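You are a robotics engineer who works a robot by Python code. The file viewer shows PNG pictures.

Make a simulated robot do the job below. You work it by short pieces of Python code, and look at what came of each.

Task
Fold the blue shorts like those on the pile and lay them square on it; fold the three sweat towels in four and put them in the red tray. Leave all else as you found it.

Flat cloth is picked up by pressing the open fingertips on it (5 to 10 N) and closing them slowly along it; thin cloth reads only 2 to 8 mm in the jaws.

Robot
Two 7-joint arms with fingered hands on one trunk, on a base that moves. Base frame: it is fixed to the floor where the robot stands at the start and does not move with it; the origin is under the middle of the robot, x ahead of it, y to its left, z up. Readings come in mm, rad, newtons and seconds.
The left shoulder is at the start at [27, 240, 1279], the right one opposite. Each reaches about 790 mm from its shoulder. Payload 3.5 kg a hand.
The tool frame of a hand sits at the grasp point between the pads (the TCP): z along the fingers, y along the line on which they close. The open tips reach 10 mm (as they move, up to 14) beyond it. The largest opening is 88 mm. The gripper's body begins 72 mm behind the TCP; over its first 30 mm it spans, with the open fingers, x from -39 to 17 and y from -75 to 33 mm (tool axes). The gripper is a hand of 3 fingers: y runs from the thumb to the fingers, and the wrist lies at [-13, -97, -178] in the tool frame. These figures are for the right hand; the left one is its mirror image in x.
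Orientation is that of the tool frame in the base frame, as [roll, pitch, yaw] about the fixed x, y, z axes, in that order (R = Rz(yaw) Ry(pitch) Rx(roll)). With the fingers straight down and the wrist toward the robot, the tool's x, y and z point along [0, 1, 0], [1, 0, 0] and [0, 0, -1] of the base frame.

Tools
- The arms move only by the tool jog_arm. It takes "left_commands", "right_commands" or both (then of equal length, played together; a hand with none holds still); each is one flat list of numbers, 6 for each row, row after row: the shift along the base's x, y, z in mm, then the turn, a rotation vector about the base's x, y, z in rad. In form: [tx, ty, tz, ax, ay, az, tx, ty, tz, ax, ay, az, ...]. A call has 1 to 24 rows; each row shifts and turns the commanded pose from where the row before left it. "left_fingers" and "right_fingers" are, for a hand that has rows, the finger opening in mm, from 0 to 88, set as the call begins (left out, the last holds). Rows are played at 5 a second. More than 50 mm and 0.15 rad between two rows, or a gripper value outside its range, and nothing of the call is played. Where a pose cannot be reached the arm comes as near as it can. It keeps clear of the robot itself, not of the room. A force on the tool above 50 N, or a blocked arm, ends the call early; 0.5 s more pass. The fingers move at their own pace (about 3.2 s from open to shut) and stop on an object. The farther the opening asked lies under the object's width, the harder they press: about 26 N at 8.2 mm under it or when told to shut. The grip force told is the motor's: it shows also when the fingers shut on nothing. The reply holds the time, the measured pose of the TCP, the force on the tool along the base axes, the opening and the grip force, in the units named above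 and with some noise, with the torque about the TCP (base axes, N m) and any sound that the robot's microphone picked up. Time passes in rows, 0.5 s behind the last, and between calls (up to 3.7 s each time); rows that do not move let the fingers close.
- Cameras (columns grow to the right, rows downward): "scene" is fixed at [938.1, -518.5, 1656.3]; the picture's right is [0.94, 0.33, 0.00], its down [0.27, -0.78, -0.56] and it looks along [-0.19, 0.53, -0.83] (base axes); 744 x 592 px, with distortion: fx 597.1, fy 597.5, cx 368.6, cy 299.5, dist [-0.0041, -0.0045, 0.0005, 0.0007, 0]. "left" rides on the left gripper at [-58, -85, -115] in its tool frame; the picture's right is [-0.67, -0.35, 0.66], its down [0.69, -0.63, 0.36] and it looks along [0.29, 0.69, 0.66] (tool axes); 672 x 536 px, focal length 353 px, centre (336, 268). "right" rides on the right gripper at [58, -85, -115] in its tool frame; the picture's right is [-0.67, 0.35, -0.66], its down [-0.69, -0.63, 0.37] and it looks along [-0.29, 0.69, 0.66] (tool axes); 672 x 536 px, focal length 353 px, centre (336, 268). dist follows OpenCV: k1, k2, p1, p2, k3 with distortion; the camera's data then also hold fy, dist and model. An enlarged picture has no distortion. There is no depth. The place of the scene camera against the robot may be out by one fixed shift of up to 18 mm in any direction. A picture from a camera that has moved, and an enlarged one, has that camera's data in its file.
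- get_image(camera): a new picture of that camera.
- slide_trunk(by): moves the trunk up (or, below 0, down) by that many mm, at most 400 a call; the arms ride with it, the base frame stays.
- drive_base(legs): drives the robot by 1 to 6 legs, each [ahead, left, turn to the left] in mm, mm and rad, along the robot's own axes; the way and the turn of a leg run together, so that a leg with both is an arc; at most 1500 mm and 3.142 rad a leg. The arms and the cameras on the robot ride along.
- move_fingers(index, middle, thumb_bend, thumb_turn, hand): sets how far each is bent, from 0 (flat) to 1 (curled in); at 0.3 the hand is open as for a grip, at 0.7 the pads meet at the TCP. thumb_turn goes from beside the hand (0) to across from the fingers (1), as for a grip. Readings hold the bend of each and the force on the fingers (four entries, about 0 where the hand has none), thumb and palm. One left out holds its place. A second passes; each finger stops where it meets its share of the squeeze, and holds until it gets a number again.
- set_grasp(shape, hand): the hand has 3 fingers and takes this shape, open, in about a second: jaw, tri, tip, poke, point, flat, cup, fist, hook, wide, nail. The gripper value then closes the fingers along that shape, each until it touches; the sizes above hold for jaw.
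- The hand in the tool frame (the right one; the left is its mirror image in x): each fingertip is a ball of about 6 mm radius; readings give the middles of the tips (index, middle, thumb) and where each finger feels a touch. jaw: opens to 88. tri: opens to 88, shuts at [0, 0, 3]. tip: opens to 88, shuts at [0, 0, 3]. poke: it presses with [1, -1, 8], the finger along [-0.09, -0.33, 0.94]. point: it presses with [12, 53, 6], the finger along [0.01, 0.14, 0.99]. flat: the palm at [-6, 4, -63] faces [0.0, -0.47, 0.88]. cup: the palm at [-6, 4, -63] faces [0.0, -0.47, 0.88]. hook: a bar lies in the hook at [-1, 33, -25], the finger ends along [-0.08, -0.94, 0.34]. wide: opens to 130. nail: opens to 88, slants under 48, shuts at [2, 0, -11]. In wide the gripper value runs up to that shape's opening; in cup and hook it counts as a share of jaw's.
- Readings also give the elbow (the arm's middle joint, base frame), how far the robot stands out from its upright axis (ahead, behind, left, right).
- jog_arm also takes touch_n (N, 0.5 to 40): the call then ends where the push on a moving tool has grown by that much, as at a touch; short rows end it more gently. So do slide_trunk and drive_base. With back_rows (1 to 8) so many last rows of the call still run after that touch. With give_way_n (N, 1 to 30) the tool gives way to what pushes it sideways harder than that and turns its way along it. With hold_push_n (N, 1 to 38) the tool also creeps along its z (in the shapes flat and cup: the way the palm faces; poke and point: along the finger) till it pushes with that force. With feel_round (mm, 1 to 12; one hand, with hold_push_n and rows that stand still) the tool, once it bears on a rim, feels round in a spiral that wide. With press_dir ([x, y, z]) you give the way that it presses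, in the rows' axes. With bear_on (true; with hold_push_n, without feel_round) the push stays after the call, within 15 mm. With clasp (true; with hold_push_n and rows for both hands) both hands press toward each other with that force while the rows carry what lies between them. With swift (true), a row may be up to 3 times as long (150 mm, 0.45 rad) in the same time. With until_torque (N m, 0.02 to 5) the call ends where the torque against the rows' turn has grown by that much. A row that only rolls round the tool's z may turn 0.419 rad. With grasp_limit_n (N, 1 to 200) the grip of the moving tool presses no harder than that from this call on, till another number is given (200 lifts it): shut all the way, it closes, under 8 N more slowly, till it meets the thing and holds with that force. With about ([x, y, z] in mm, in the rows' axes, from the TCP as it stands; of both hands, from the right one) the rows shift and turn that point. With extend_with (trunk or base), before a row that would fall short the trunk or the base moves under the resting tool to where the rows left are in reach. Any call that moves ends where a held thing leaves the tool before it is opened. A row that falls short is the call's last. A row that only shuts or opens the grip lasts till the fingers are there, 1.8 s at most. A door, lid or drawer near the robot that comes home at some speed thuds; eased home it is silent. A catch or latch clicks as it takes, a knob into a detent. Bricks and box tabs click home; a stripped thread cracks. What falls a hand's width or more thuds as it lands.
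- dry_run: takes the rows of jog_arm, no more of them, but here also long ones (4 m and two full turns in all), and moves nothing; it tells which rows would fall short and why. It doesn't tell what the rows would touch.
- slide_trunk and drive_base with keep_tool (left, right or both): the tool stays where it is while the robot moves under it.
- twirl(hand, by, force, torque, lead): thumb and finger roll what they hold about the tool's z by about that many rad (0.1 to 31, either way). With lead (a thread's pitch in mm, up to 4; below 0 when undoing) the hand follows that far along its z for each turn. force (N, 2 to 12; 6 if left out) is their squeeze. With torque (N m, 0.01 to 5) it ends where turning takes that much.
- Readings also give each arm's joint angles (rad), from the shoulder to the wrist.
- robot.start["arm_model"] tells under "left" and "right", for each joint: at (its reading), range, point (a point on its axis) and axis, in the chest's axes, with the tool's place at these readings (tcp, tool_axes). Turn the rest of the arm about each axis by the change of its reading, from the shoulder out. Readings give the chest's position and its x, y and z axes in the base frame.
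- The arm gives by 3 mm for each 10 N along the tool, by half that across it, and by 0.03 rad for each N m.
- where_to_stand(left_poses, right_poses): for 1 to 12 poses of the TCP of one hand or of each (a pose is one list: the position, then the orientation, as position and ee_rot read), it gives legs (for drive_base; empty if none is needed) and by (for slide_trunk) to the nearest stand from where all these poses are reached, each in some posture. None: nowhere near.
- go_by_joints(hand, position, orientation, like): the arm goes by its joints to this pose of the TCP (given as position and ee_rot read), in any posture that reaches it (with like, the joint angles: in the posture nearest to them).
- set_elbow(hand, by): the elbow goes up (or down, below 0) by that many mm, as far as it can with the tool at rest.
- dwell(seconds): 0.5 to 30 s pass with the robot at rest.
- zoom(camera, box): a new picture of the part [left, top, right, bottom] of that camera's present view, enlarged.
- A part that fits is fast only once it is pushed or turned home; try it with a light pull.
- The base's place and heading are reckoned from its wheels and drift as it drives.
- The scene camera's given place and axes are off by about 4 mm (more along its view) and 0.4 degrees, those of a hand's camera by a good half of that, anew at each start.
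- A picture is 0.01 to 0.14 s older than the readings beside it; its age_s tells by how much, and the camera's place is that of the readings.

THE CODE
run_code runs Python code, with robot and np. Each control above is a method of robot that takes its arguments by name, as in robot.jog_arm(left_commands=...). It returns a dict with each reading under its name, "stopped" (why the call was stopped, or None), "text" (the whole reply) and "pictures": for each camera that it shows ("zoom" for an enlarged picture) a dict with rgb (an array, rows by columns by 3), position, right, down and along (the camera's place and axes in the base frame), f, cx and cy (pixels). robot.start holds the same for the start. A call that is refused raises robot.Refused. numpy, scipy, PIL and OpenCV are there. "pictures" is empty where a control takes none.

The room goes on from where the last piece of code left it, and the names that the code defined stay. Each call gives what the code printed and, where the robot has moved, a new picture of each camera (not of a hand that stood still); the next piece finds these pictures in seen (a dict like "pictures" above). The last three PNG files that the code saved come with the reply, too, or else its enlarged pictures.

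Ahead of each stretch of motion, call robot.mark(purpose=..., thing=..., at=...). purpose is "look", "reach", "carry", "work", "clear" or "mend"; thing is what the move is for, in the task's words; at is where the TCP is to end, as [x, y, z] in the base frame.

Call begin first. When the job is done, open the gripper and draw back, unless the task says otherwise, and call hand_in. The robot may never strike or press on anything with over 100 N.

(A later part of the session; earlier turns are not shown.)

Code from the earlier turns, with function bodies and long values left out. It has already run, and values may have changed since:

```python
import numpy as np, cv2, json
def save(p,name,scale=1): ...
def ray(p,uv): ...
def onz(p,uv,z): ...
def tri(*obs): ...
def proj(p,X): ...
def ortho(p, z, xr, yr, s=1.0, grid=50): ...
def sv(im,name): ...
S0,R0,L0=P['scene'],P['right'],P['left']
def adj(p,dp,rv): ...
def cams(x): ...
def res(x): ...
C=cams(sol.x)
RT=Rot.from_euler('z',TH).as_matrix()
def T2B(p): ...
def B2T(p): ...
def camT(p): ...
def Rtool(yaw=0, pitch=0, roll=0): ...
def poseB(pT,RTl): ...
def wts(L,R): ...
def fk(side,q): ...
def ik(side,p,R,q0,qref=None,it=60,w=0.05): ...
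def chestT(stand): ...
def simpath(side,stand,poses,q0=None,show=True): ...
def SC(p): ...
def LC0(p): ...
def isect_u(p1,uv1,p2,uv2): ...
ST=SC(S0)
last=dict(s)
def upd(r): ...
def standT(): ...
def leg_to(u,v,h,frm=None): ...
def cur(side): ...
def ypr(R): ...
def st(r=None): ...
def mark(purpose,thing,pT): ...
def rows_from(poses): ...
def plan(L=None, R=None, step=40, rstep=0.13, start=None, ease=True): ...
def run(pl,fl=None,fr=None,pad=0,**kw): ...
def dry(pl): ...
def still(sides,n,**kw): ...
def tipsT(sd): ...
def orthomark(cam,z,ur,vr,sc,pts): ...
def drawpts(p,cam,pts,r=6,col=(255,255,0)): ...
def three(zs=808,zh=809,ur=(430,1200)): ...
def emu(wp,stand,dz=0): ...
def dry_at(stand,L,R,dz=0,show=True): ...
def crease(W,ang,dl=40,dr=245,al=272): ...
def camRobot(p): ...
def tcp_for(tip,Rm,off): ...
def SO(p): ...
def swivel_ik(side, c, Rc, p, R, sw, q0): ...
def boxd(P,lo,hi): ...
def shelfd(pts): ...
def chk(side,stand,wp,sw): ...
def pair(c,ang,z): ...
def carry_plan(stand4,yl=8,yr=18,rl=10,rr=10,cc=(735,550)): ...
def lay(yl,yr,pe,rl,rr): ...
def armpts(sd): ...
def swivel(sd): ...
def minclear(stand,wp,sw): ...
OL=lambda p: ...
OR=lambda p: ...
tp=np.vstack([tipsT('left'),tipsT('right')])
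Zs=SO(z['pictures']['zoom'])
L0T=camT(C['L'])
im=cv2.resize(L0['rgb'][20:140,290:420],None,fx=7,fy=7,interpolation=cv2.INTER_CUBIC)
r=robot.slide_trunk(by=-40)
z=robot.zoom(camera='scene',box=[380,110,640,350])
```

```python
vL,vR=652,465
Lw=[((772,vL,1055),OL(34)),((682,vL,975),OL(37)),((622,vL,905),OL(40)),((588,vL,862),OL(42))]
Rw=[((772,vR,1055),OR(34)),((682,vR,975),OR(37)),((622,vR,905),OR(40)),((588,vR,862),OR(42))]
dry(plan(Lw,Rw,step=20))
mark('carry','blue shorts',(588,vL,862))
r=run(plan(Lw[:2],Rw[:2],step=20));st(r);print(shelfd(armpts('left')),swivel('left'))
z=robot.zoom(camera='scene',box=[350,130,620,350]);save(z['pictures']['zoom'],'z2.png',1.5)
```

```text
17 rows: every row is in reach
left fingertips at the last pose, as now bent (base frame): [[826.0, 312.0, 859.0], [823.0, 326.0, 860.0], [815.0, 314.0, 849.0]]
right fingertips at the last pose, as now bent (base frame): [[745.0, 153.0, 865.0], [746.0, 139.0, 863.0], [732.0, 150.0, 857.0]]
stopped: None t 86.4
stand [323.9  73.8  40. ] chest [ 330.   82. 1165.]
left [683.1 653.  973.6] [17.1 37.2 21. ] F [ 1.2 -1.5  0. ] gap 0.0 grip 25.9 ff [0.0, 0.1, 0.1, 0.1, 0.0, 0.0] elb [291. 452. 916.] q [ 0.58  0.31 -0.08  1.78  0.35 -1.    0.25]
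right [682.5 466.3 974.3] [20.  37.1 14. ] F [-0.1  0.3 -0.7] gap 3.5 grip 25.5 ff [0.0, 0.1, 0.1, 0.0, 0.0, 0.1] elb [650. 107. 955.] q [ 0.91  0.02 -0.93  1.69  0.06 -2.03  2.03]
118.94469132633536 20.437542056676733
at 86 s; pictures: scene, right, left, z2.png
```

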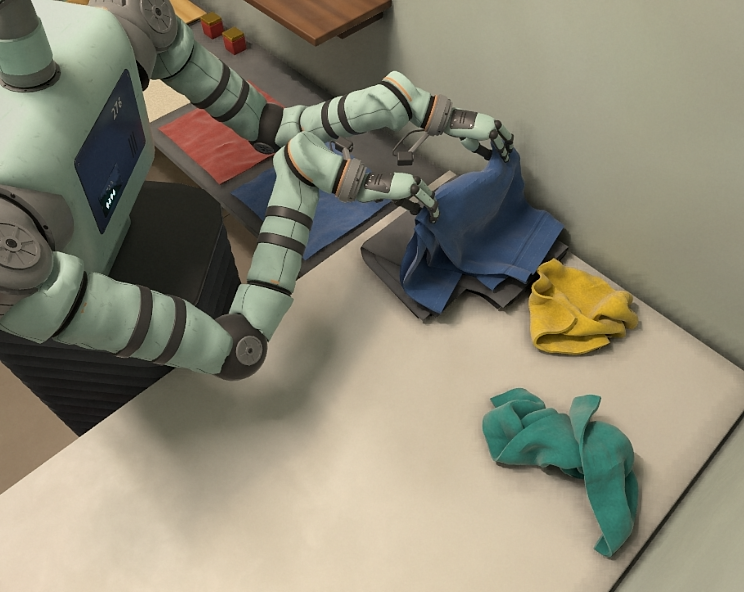

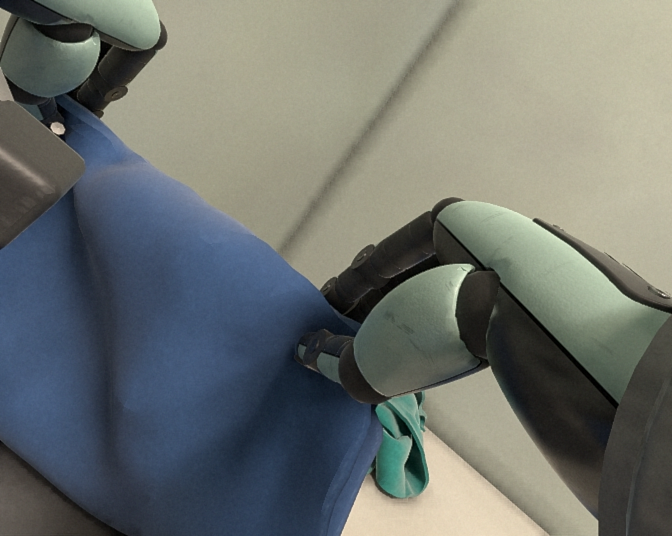

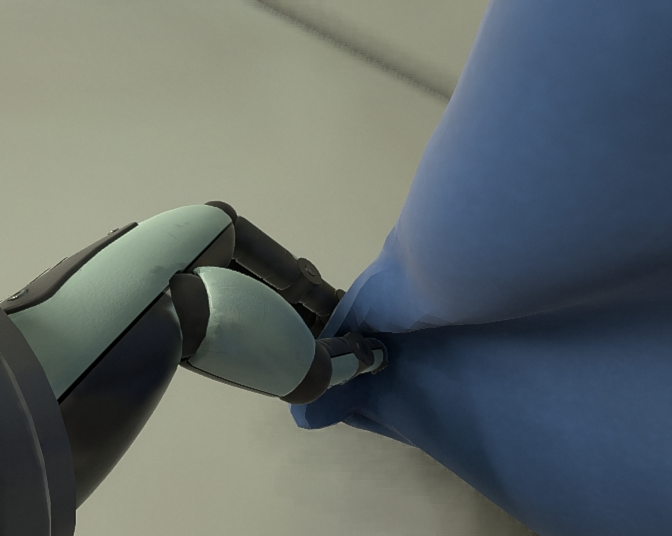

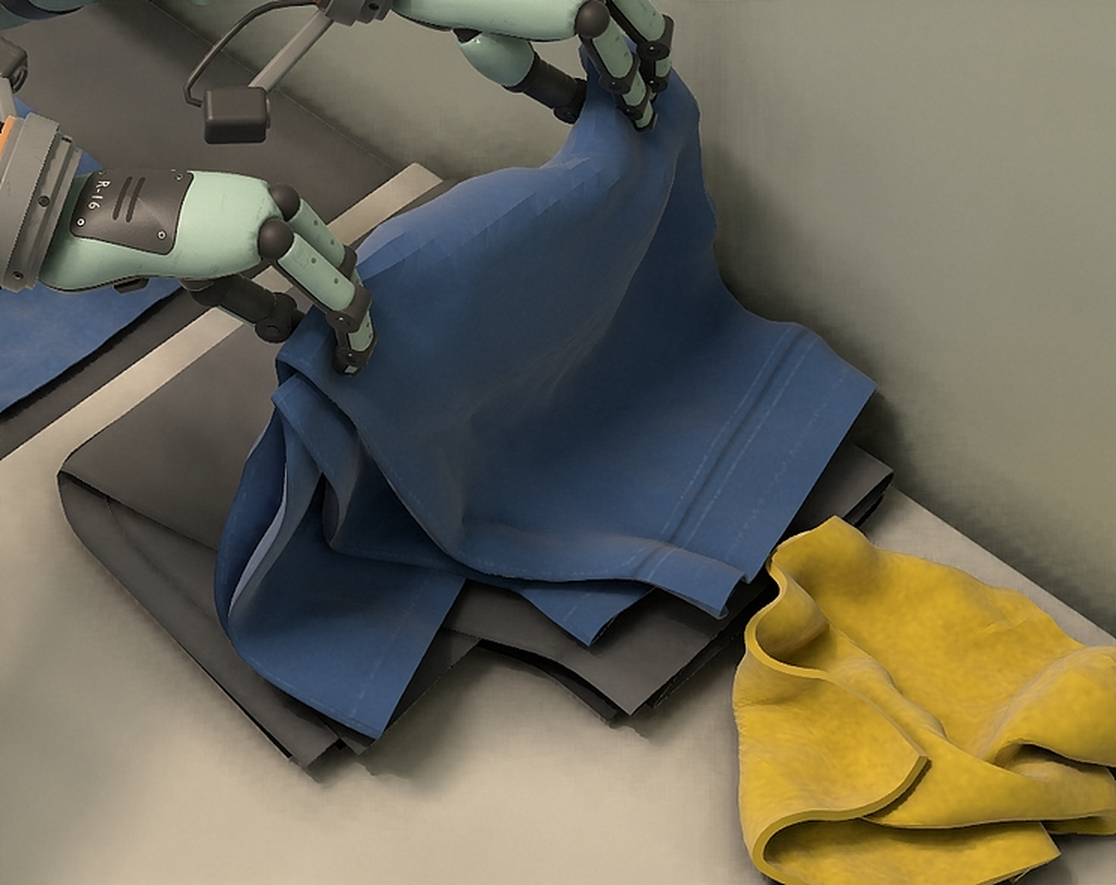

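```python
z=robot.zoom(camera='scene',box=[350,130,620,350]);Zs=SC(z['pictures']['zoom'])
pileP=np.array([(559,699),(827,703),(826,515),(756,513),(754,418),(748,404),(600,420),(558,436)])
def withpile(im,ur,vr,sc):
    cv2.polylines(im,[np.array([[(vr[1]-v)*sc,(ur[1]-u)*sc] for u,v in pileP]).astype(np.int32)],True,(255,60,60),1);return im
sv(np.hstack([withpile(ortho(Zs,z_,(500,880),(360,760),1.8),(500,880),(360,760),1.8) for z_ in(835,848)]),'o1.png')
```

```text
at 86 s; pictures: o1.png
```

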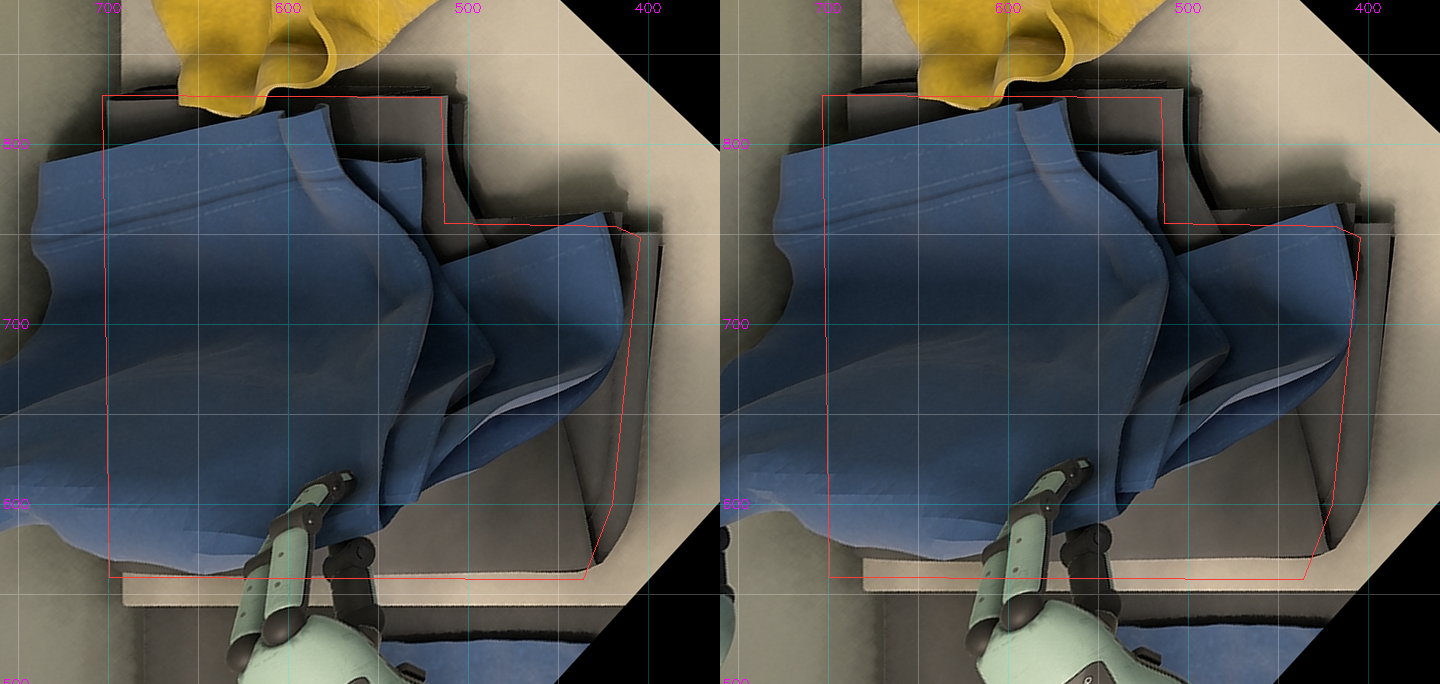

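```python
vL,vR=646,459
UL=[((765,650,1048),Rtool(11,33,15)),((812,vL,1088),Rtool(5,30,9))]
UR=[((765,463,1048),Rtool(14,33,9)),((810,vR,1088),Rtool(9,30,3))]
Lw=[((805,vL,1070),Rtool(5,30,9)),((775,vL,1050),Rtool(5,31,9)),((685,vL+1,972),Rtool(6,35,10)),((622,vL+2,905),Rtool(7,39,11)),((588,vL+3,864),Rtool(8,42,12))]
Rw=[((803,vR,1070),Rtool(9,30,3)),((773,vR,1050),Rtool(9,31,3)),((685,vR+1,972),Rtool(11,35,5)),((622,vR+2,905),Rtool(14,38,8)),((588,vR+3,864),Rtool(16,40,10))]
dry(plan(UL+Lw,UR+Rw,step=20))
u_,v_,h_=standT()
for sw in(18,28):print(minclear((u_,v_,h_,-110),UL+Lw,sw))
```

```text
26 rows: every row is in reach
left fingertips at the last pose, as now bent (base frame): [[822.0, 308.0, 862.0], [822.0, 322.0, 863.0], [811.0, 311.0, 853.0]]
right fingertips at the last pose, as now bent (base frame): [[744.0, 149.0, 868.0], [742.0, 135.0, 866.0], [730.0, 147.0, 859.0]]
([103, 107, 102, 89, 88, 111, 127], 541)
([77, 89, 82, 64, 73, 104, 123], 541)
at 86 s; pictures: scene
```

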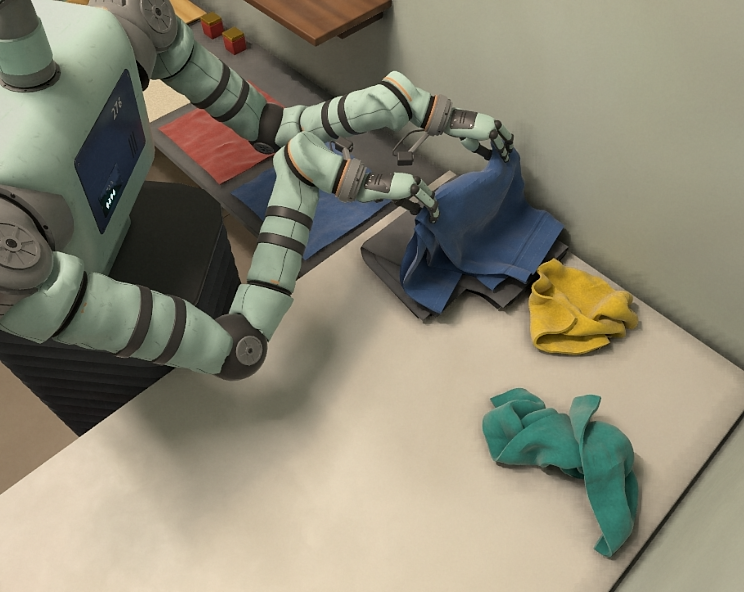

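```python
mark('mend','blue shorts',UL[-1][0])
r=run(plan(UL,UR,step=22));st(r);print(shelfd(armpts('left')),swivel('left'))
z=robot.zoom(camera='scene',box=[380,110,640,350]);save(z['pictures']['zoom'],'z2.png',1.5)
```

```text
stopped: None t 88.6
stand [323.9  73.8  40. ] chest [ 331.   83. 1166.]
left [ 812.2  647.1 1088. ] [ 5.  30.   9.3] F [ 0.9 -0.2 -1.3] gap 0.0 grip 26.6 ff [0.1, 0.0, 0.1, 0.0, 0.0, 0.0] elb [ 408.  509. 1060.] q [ 1.18  0.37 -0.11  1.17  0.98 -1.15  0.03]
right [ 810.1  459.1 1088. ] [ 9.1 30.2  2.7] F [-0.9  0.1 -0.8] gap 3.5 grip 26.3 ff [0.1, 0.0, 0.0, 0.0, 0.1, 0.1] elb [ 670.  167. 1041.] q [ 1.23 -0.03 -0.48  1.41  0.27 -2.27  1.83]
87.48156190696155 24.243339338785358
at 90 s; pictures: scene, right, left, z2.png
```

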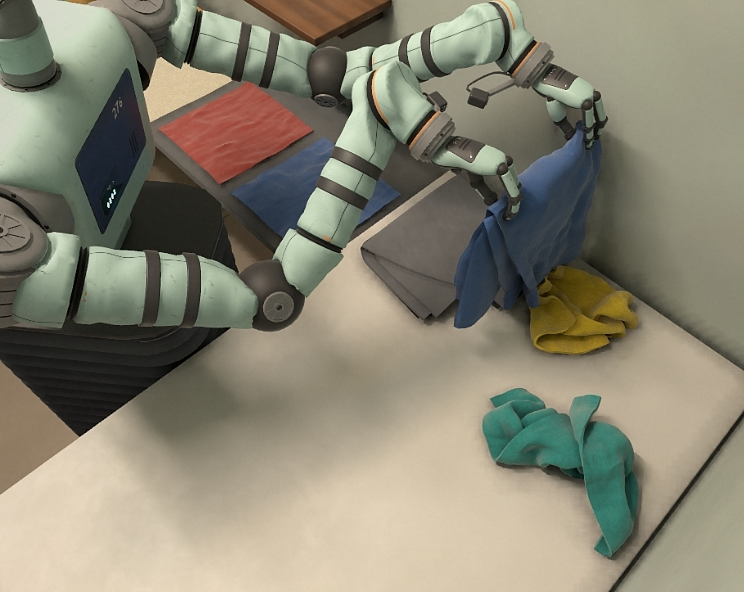

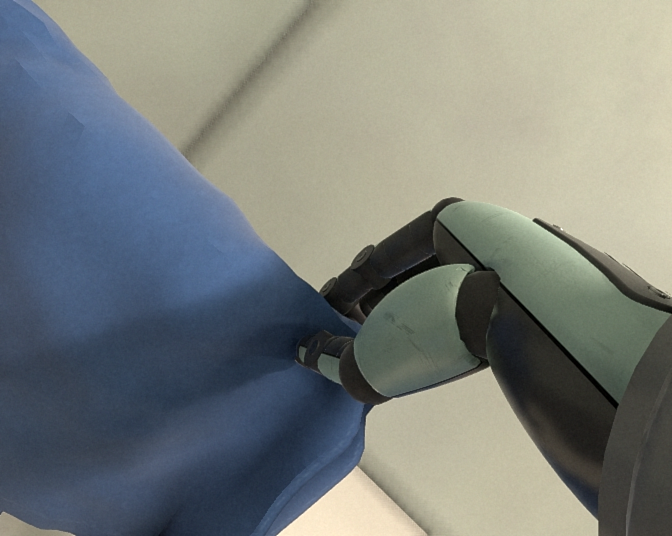

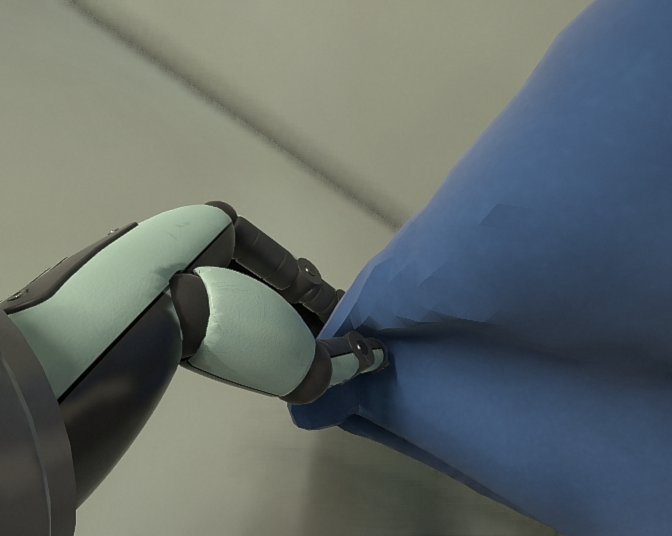

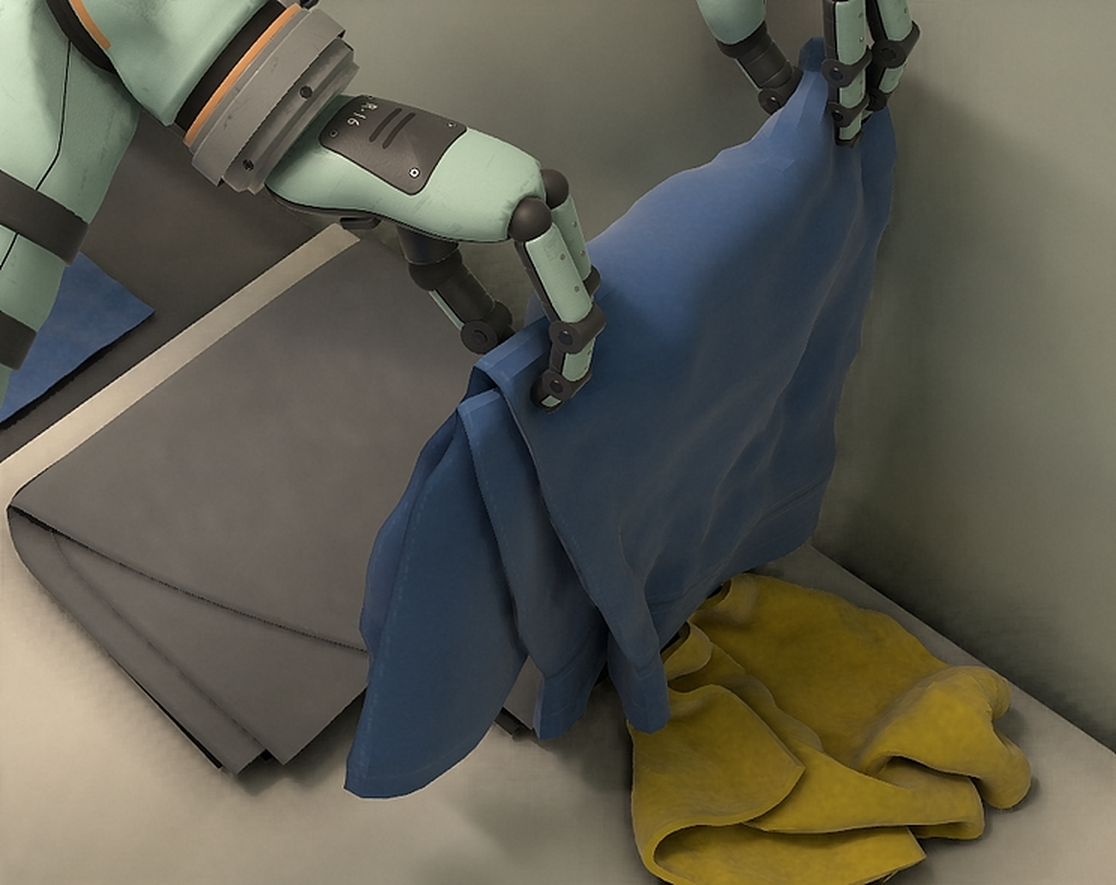

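```python
mark('carry','blue shorts',(588,649,864))
r=robot.slide_trunk(by=-16);st(r);sw=swivel('left');print(sw)
Lw=[((778,vL,1050),Rtool(6,31,12)),((688,vL+1,972),Rtool(8,35,14)),((622,vL+2,905),Rtool(7,39,11)),((588,vL+3,864),Rtool(7,42,9))]
Rw=[((776,vR,1050),Rtool(9,31,3)),((687,vR+1,972),Rtool(11,35,5)),((622,vR+2,905),Rtool(14,38,8)),((588,vR+3,864),Rtool(16,40,10))]
cl=minclear((u_,v_,h_,-126),Lw,sw+4);print(cl)
if min(cl[0])>78:
    r=run(plan(Lw[:2],Rw[:2],step=20));st(r);print(shelfd(armpts('left')),swivel('left'))
    z=robot.zoom(camera='scene',box=[350,130,620,350]);Zs=SC(z['pictures']['zoom']);save(Zs,'z2.png',1.3)
    sv(withpile(ortho(Zs,843,(500,880),(360,760),1.8),(500,880),(360,760),1.8),'o1.png')
```

```text
stopped: None t 91.6
stand [324.   73.9  40. ] chest [ 335.   87. 1148.]
left [ 811.4  646.7 1073.2] [ 5.1 30.   9.3] F [ 1.1 -1.1 -1.1] gap 0.0 grip 26.3 ff [0.0, 0.1, 0.0, 0.1, 0.0, 0.1] elb [ 397.  530. 1049.] q [ 1.2   0.46 -0.24  1.22  1.03 -1.11  0.12]
right [ 810.   458.4 1072.7] [ 9.1 30.3  2.8] F [-0.8 -0.6 -2. ] gap 3.5 grip 26.2 ff [0.0, 0.0, 0.1, 0.0, 0.1, 0.0] elb [ 673.  170. 1019.] q [ 1.24 -0.03 -0.47  1.44  0.27 -2.3   1.83]
33.37513563450826
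([48, 70, 97, 114], 509)
at 92 s; pictures: scene, right, left
```

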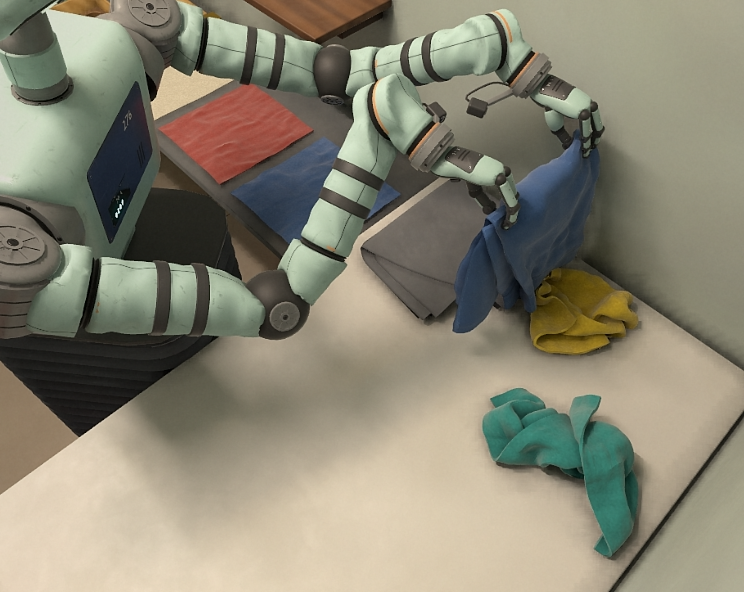

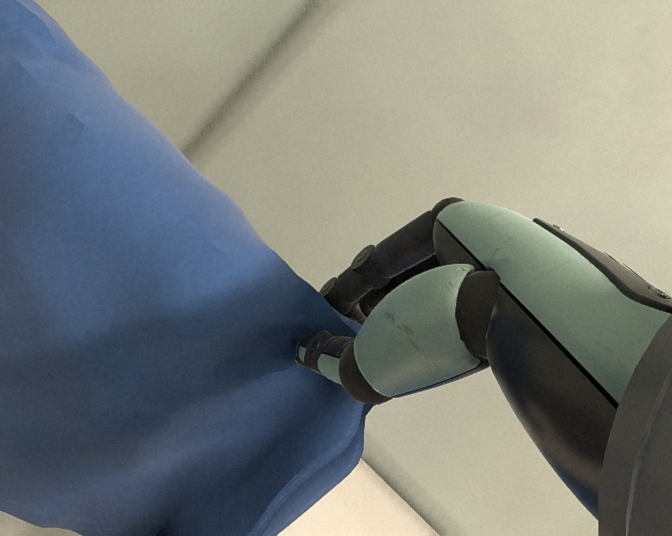

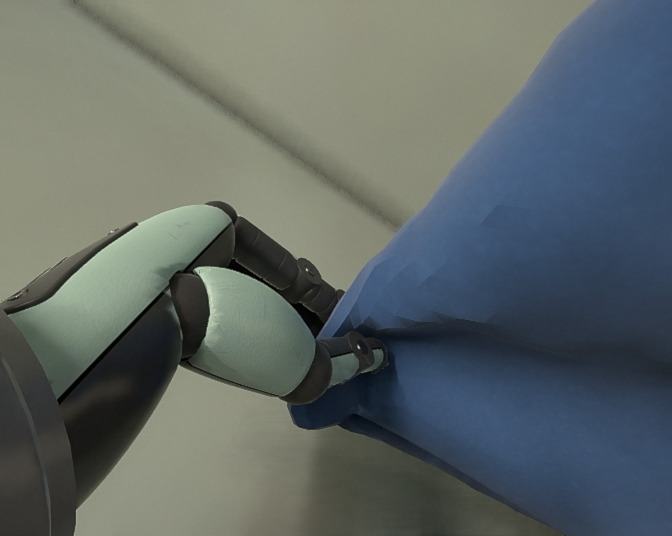

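```python
print(shelfd(armpts('left')))
r=robot.set_elbow(hand='left',by=-45);st(r);sw=swivel('left');print(sw,shelfd(armpts('left')))
cl=minclear((u_,v_,h_,-126),Lw,sw+4);print(cl)
```

```text
68.18866113817684
stopped: None t 94.3
stand [323.9  73.8  40. ] chest [ 336.   86. 1148.]
left [ 812.3  646.7 1071.6] [ 5.1 29.8  9.1] F [ 1.4 -1.3 -1.6] gap 0.0 grip 25.8 ff [0.1, 0.1, 0.0, 0.1, 0.1, 0.0] elb [ 433.  484. 1027.] q [ 1.19  0.22  0.13  1.21  0.87 -1.29 -0.06]
right [ 810.6  458.5 1071.8] [ 9.1 30.2  2.8] F [-1.9  0.3 -0.8] gap 3.5 grip 26.0 ff [0.1, 0.1, 0.0, 0.1, 0.0, 0.0] elb [ 673.  170. 1019.] q [ 1.24 -0.03 -0.47  1.44  0.27 -2.3   1.83]
8.569457124223476 120.75336429969751
([112, 111, 117, 124], 509)
at 94 s; pictures: scene
```

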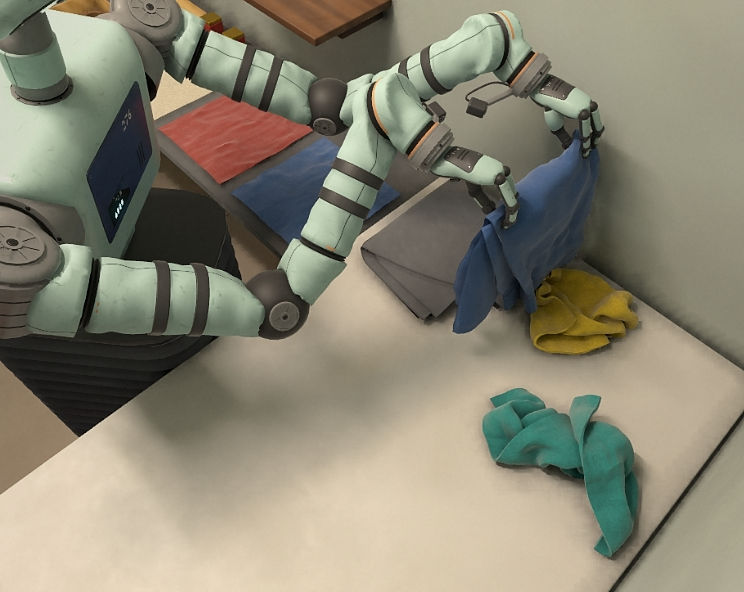

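```python
Lw[0]=((778,vL,1050),Rtool(5,31,9));Lw[1]=((688,vL+1,972),Rtool(6,35,10))
mark('carry','blue shorts',(588,649,864))
r=run(plan(Lw[:2],Rw[:2],step=20));st(r);print(shelfd(armpts('left')),swivel('left'),swivel('right'))
z=robot.zoom(camera='scene',box=[350,130,620,350]);Zs=SC(z['pictures']['zoom']);save(Zs,'z2.png',1.3)
sv(withpile(ortho(Zs,843,(500,880),(360,760),1.8),(500,880),(360,760),1.8),'o1.png')
```

```text
stopped: None t 97.4
stand [323.9  73.8  40. ] chest [ 334.   86. 1148.]
left [688.  646.8 972.7] [ 5.7 34.9 10.1] F [ 0.9 -1.  -0.7] gap 0.0 grip 25.6 ff [0.1, 0.1, 0.0, 0.1, 0.1, 0.0] elb [324. 454. 907.] q [ 0.68  0.24  0.19  1.71  1.   -1.25 -0.18]
right [686.6 460.2 972.3] [10.5 35.   5.3] F [-2.5 -0.   0.1] gap 3.5 grip 26.3 ff [0.0, 0.0, 0.0, 0.0, 0.0, 0.0] elb [651. 157. 982.] q [ 1.13 -0.05 -0.96  1.52  0.57 -2.64  2.49]
114.23332792440596 8.476128554305703 45.85901087608594
at 97 s; pictures: scene, right, left, z2.png, o1.png
```

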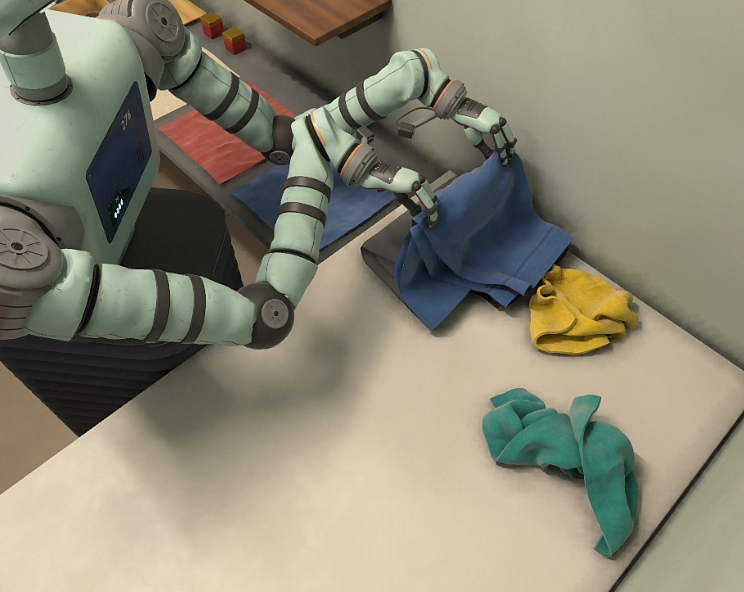

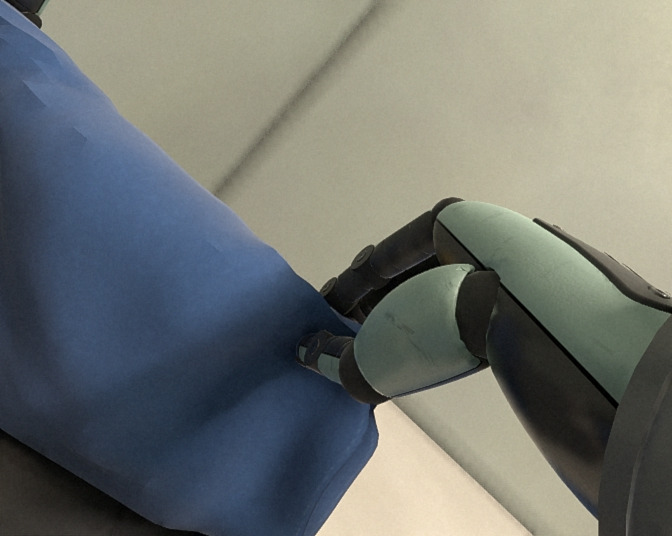

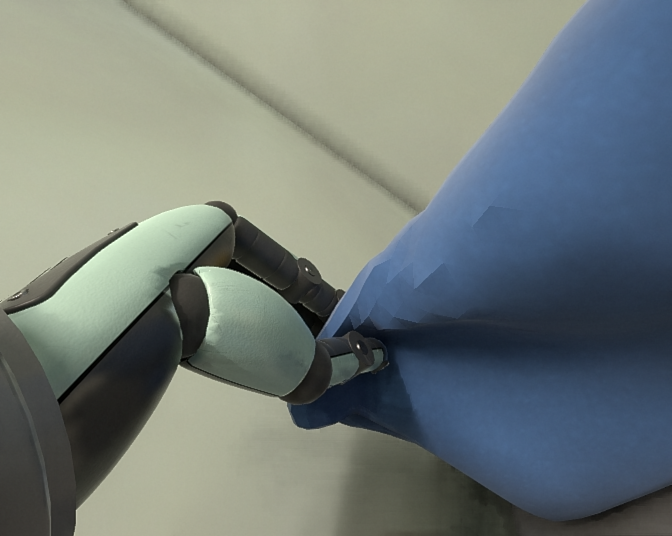

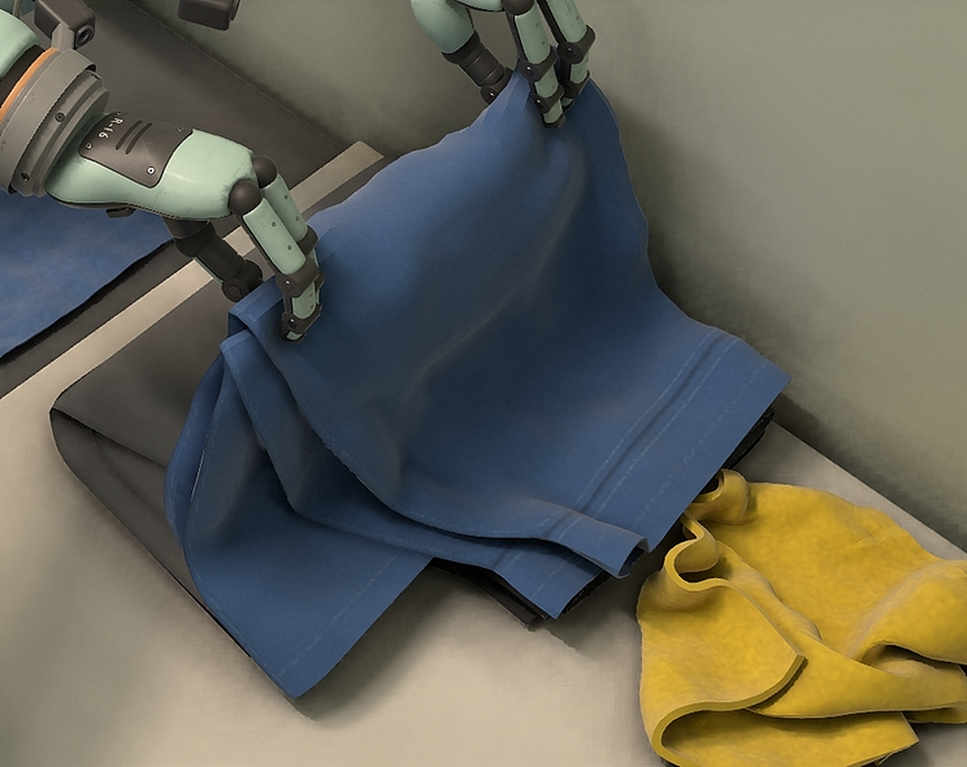

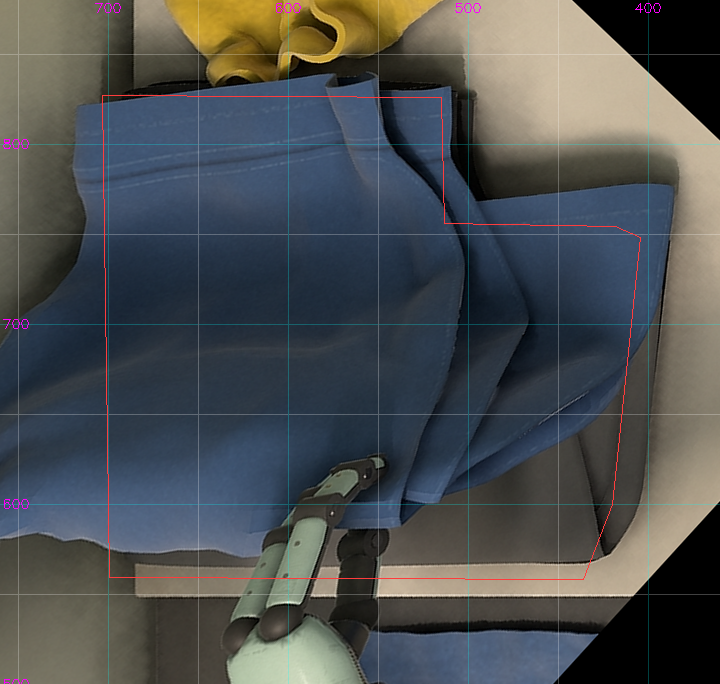

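```python
def predict(sd,wp,sw):
    c=B2T(last['chest position']);Rc=RT.T@np.array(last['chest axes']).T;q=np.array(last[sd+'_joint angles'])
    for p,R in wp:
        q,e,pts,sa=swivel_ik(sd,c,Rc,p,R,sw,q);print(sd,np.round(p),'e',round(e),'sw',round(sa),'E',pts[3].round(),'W',pts[5].round(),'shelf',round(shelfd(pts)))
Lw2=[((624,647,905),Rtool(7,37,10)),((589,648,866),Rtool(7,38,9))]
Rw2=[((622,460,905),Rtool(14,37,8)),((586,461,866),Rtool(16,38,10))]
for sw in(8,30):predict('left',Lw2,sw)
predict('right',Rw2,46)
dry(plan(Lw2,Rw2,step=16))
```

```text
left [624 647 905] e 0 sw 8 E [260. 419. 870.] W [443. 606. 988.] shelf 120
left [589 648 866] e 0 sw 8 E [231. 400. 859.] W [407. 610. 946.] shelf 119
left [624 647 905] e 0 sw 30 E [206. 473. 897.] W [443. 606. 988.] shelf 102
left [589 648 866] e 0 sw 30 E [176. 450. 885.] W [407. 610. 946.] shelf 110
right [622 460 905] e 0 sw 46 E [605. 140. 937.] W [454. 380. 986.] shelf 225
right [586 461 866] e 0 sw 46 E [585. 133. 925.] W [422. 369. 943.] shelf 236
11 rows: every row is in reach
left fingertips at the last pose, as now bent (base frame): [[822.0, 306.0, 864.0], [823.0, 320.0, 864.0], [810.0, 310.0, 855.0]]
right fingertips at the last pose, as now bent (base frame): [[741.0, 149.0, 869.0], [740.0, 135.0, 867.0], [727.0, 146.0, 861.0]]
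at 97 s; pictures: scene
```

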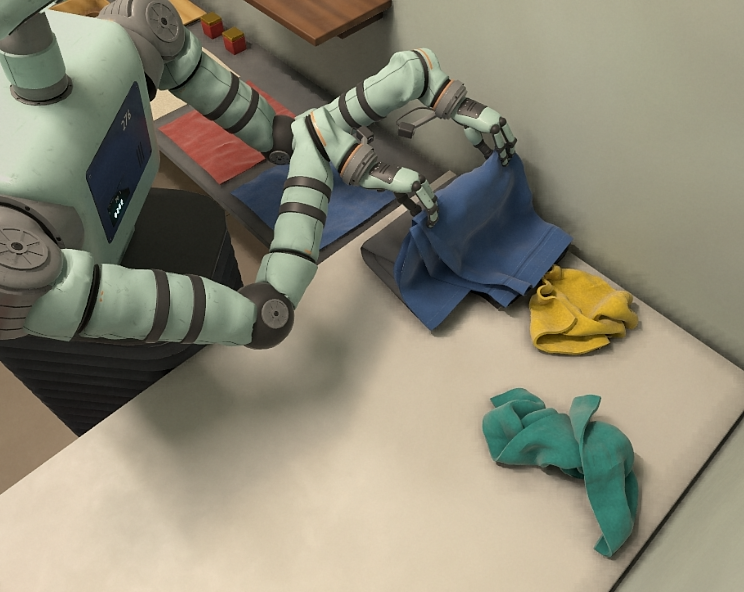

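```python
r=run(plan(Lw2,Rw2,step=16));st(r);print(shelfd(armpts('left')),swivel('left'),swivel('right'))
z=robot.zoom(camera='scene',box=[330,130,600,350]);Zs=SC(z['pictures']['zoom']);save(Zs,'z2.png',1.4)
sv(withpile(ortho(Zs,843,(500,880),(360,760),1.8),(500,880),(360,760),1.8),'o1.png')
```

```text
stopped: None t 100.3
stand [323.9  73.8  40. ] chest [ 334.   86. 1149.]
left [589.5 647.8 865.7] [ 7.3 38.2  9. ] F [ 1.9 -1.6 -0.8] gap 0.0 grip 26.1 ff [0.0, 0.1, 0.0, 0.1, 0.1, 0.0] elb [225. 401. 861.] q [ 0.3   0.24  0.26  1.78  1.24 -1.   -0.57]
right [585.9 460.2 866. ] [16.2 38.   9.6] F [-0.5 -2.1  1.4] gap 3.5 grip 25.8 ff [0.0, 0.0, 0.0, 0.0, 0.1, 0.0] elb [615. 155. 960.] q [ 1.07 -0.14 -1.37  1.39  0.58 -2.57  2.84]
117.47286143518852 12.456902485462372 55.80130955630591
at 101 s; pictures: scene, right, left, z2.png, o1.png
```

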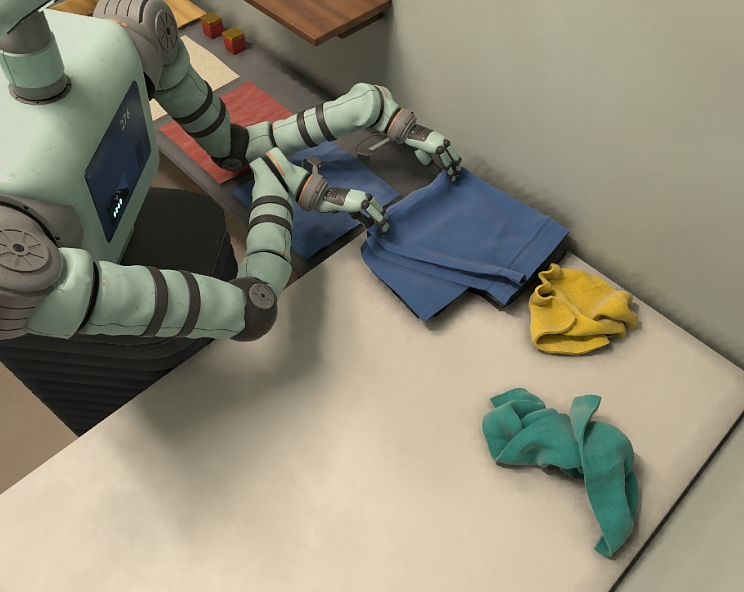

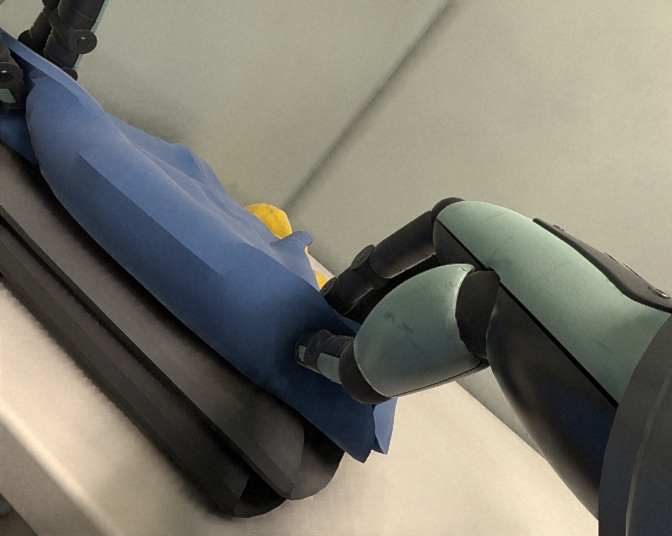

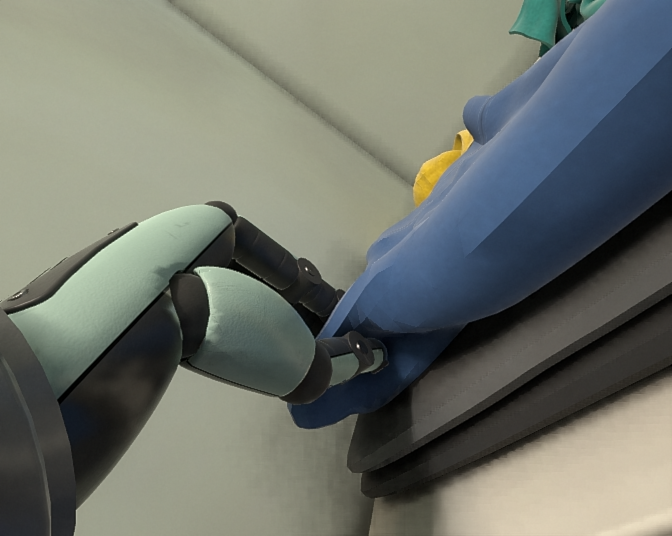

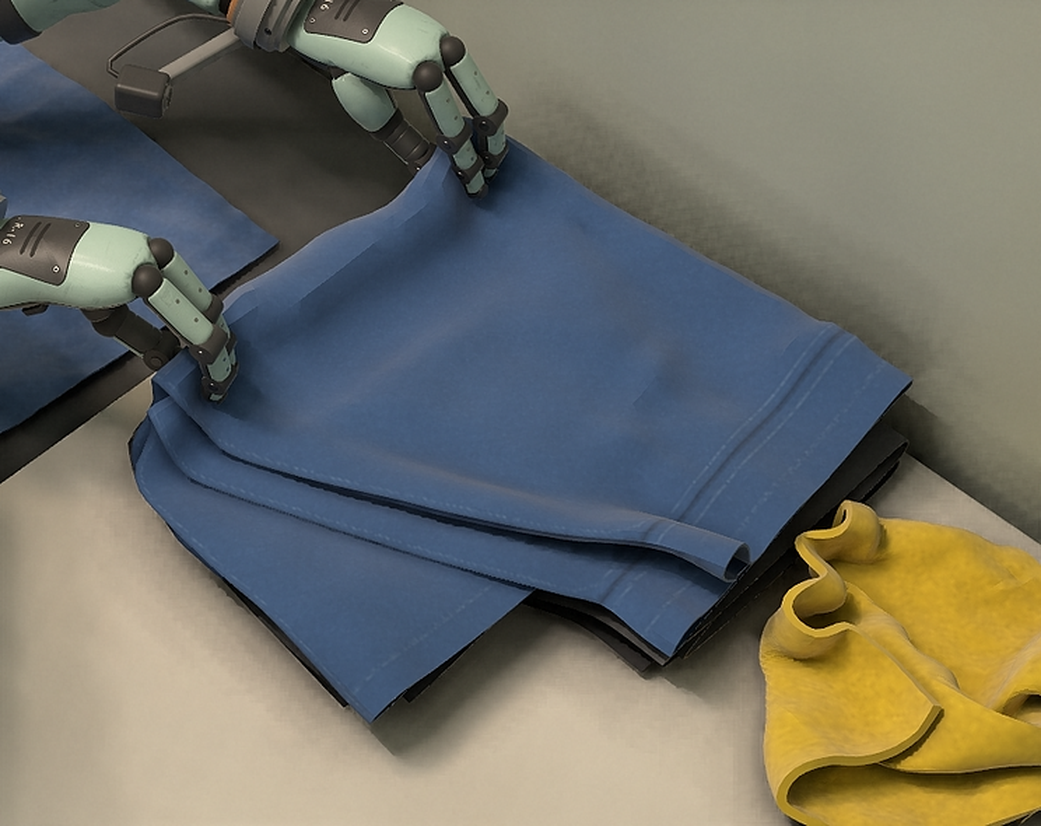

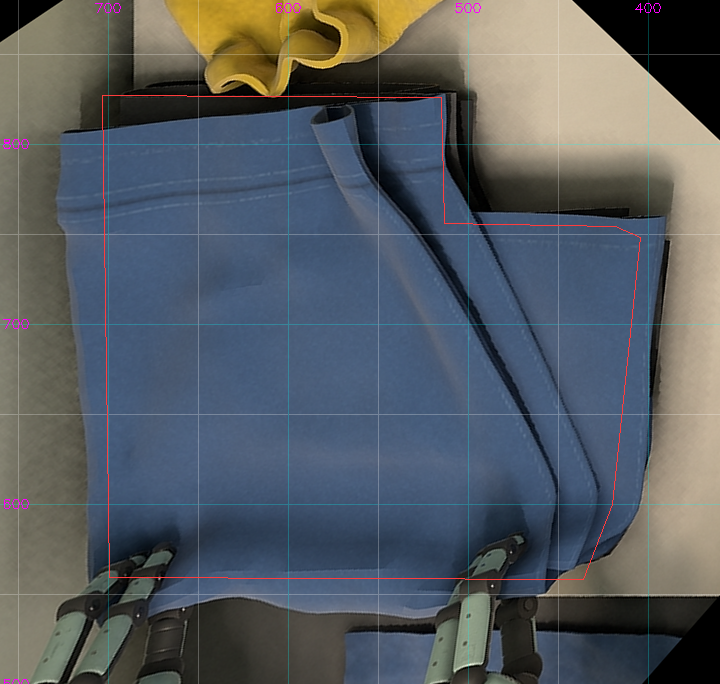

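```python
pL,RL=cur('left');pR,RR=cur('right')
Lw=[(pL+[-3,0,3],RL),(pL+[-34,-6,16],Rtool(9,36,10)),(pL+[-42,-40,62],Rtool(16,26,10))]
Rw=[(pR+[-3,0,3],RR),(pR+[-30,-10,16],Rtool(20,35,10)),(pR+[-26,-42,62],Rtool(26,24,8))]
pl=plan(Lw,Rw,step=14)
for sd in pl: pl[sd]=[pl[sd][0]]*6+pl[sd]
dry(pl);predict('left',Lw,12)
```

```text
14 rows: every row is in reach
left fingertips at the last pose, as now bent (base frame): [[767.0, 290.0, 925.0], [766.0, 304.0, 926.0], [753.0, 293.0, 919.0]]
right fingertips at the last pose, as now bent (base frame): [[699.0, 125.0, 929.0], [700.0, 111.0, 927.0], [684.0, 121.0, 925.0]]
left [587. 648. 869.] e 0 sw 12 E [218. 407. 863.] W [404. 609. 948.] shelf 115
left [556. 642. 882.] e 0 sw 12 E [201. 396. 859.] W [378. 595. 968.] shelf 88
left [548. 608. 928.] e 0 sw 12 E [220. 407. 862.] W [ 394.  545. 1045.] shelf 61
at 101 s; pictures: scene
```

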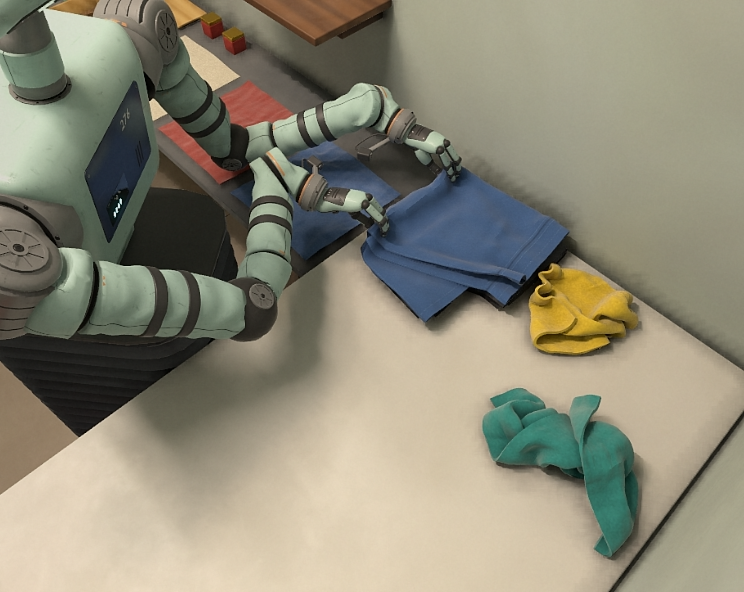

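```python
Lw=[(pL+[-3,0,3],RL),(pL+[-30,-6,14],Rtool(10,42,10)),(np.array([562,602,918.]),Rtool(23,42,10))]
Rw=[(pR+[-3,0,3],RR),(pR+[-26,-12,15],Rtool(22,38,10)),(np.array([575,412,920.]),Rtool(32,32,8))]
pl=plan(Lw,Rw,step=14)
for sd in pl: pl[sd]=[pl[sd][0]]*6+pl[sd]
dry(pl);predict('left',Lw,12)
mark('clear','blue shorts',Lw[-1][0])
r=run(pl,52,52);st(r);print(shelfd(armpts('left')))
z=robot.zoom(camera='scene',box=[330,130,600,350]);Zs=SC(z['pictures']['zoom']);save(Zs,'z2.png',1.4)
sv(withpile(ortho(Zs,843,(500,880),(360,760),1.8),(500,880),(360,760),1.8),'o1.png')
```

```text
14 rows: every row is in reach
left fingertips at the last pose, as now bent (base frame): [[778.0, 279.0, 917.0], [775.0, 293.0, 916.0], [766.0, 279.0, 907.0]]
right fingertips at the last pose, as now bent (base frame): [[709.0, 113.0, 922.0], [711.0, 100.0, 920.0], [696.0, 108.0, 916.0]]
left [587. 648. 869.] e 0 sw 12 E [218. 407. 863.] W [404. 609. 948.] shelf 115
left [560. 642. 880.] e 0 sw 12 E [195. 385. 856.] W [375. 591. 947.] shelf 103
left [562. 602. 918.] e 0 sw 12 E [190. 359. 849.] W [394. 511. 985.] shelf 106
stopped: None t 104.5
stand [323.9  73.8  40. ] chest [ 333.   85. 1149.]
left [562.2 602.2 918.2] [23.4 42.1  9.7] F [ 0.5  2.4 -0.6] gap 52.2 grip 0.1 ff [0.0, 0.1, 0.0, 0.0, 0.0, 0.0] elb [216. 333. 844.] q [ 0.14  0.08  0.17  2.18  0.65 -0.96 -0.12]
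right [574.8 412.9 920.1] [31.9 32.2  8.4] F [-1.  -0.1 -1. ] gap 51.0 grip 0.1 ff [0.1, 0.1, 0.0, 0.2, 0.0, 0.0] elb [664. 114. 946.] q [ 0.99  0.06 -1.28  1.93  0.58 -2.55  2.51]
104.99156912237545
at 104 s; pictures: scene, right, left, z2.png, o1.png
```

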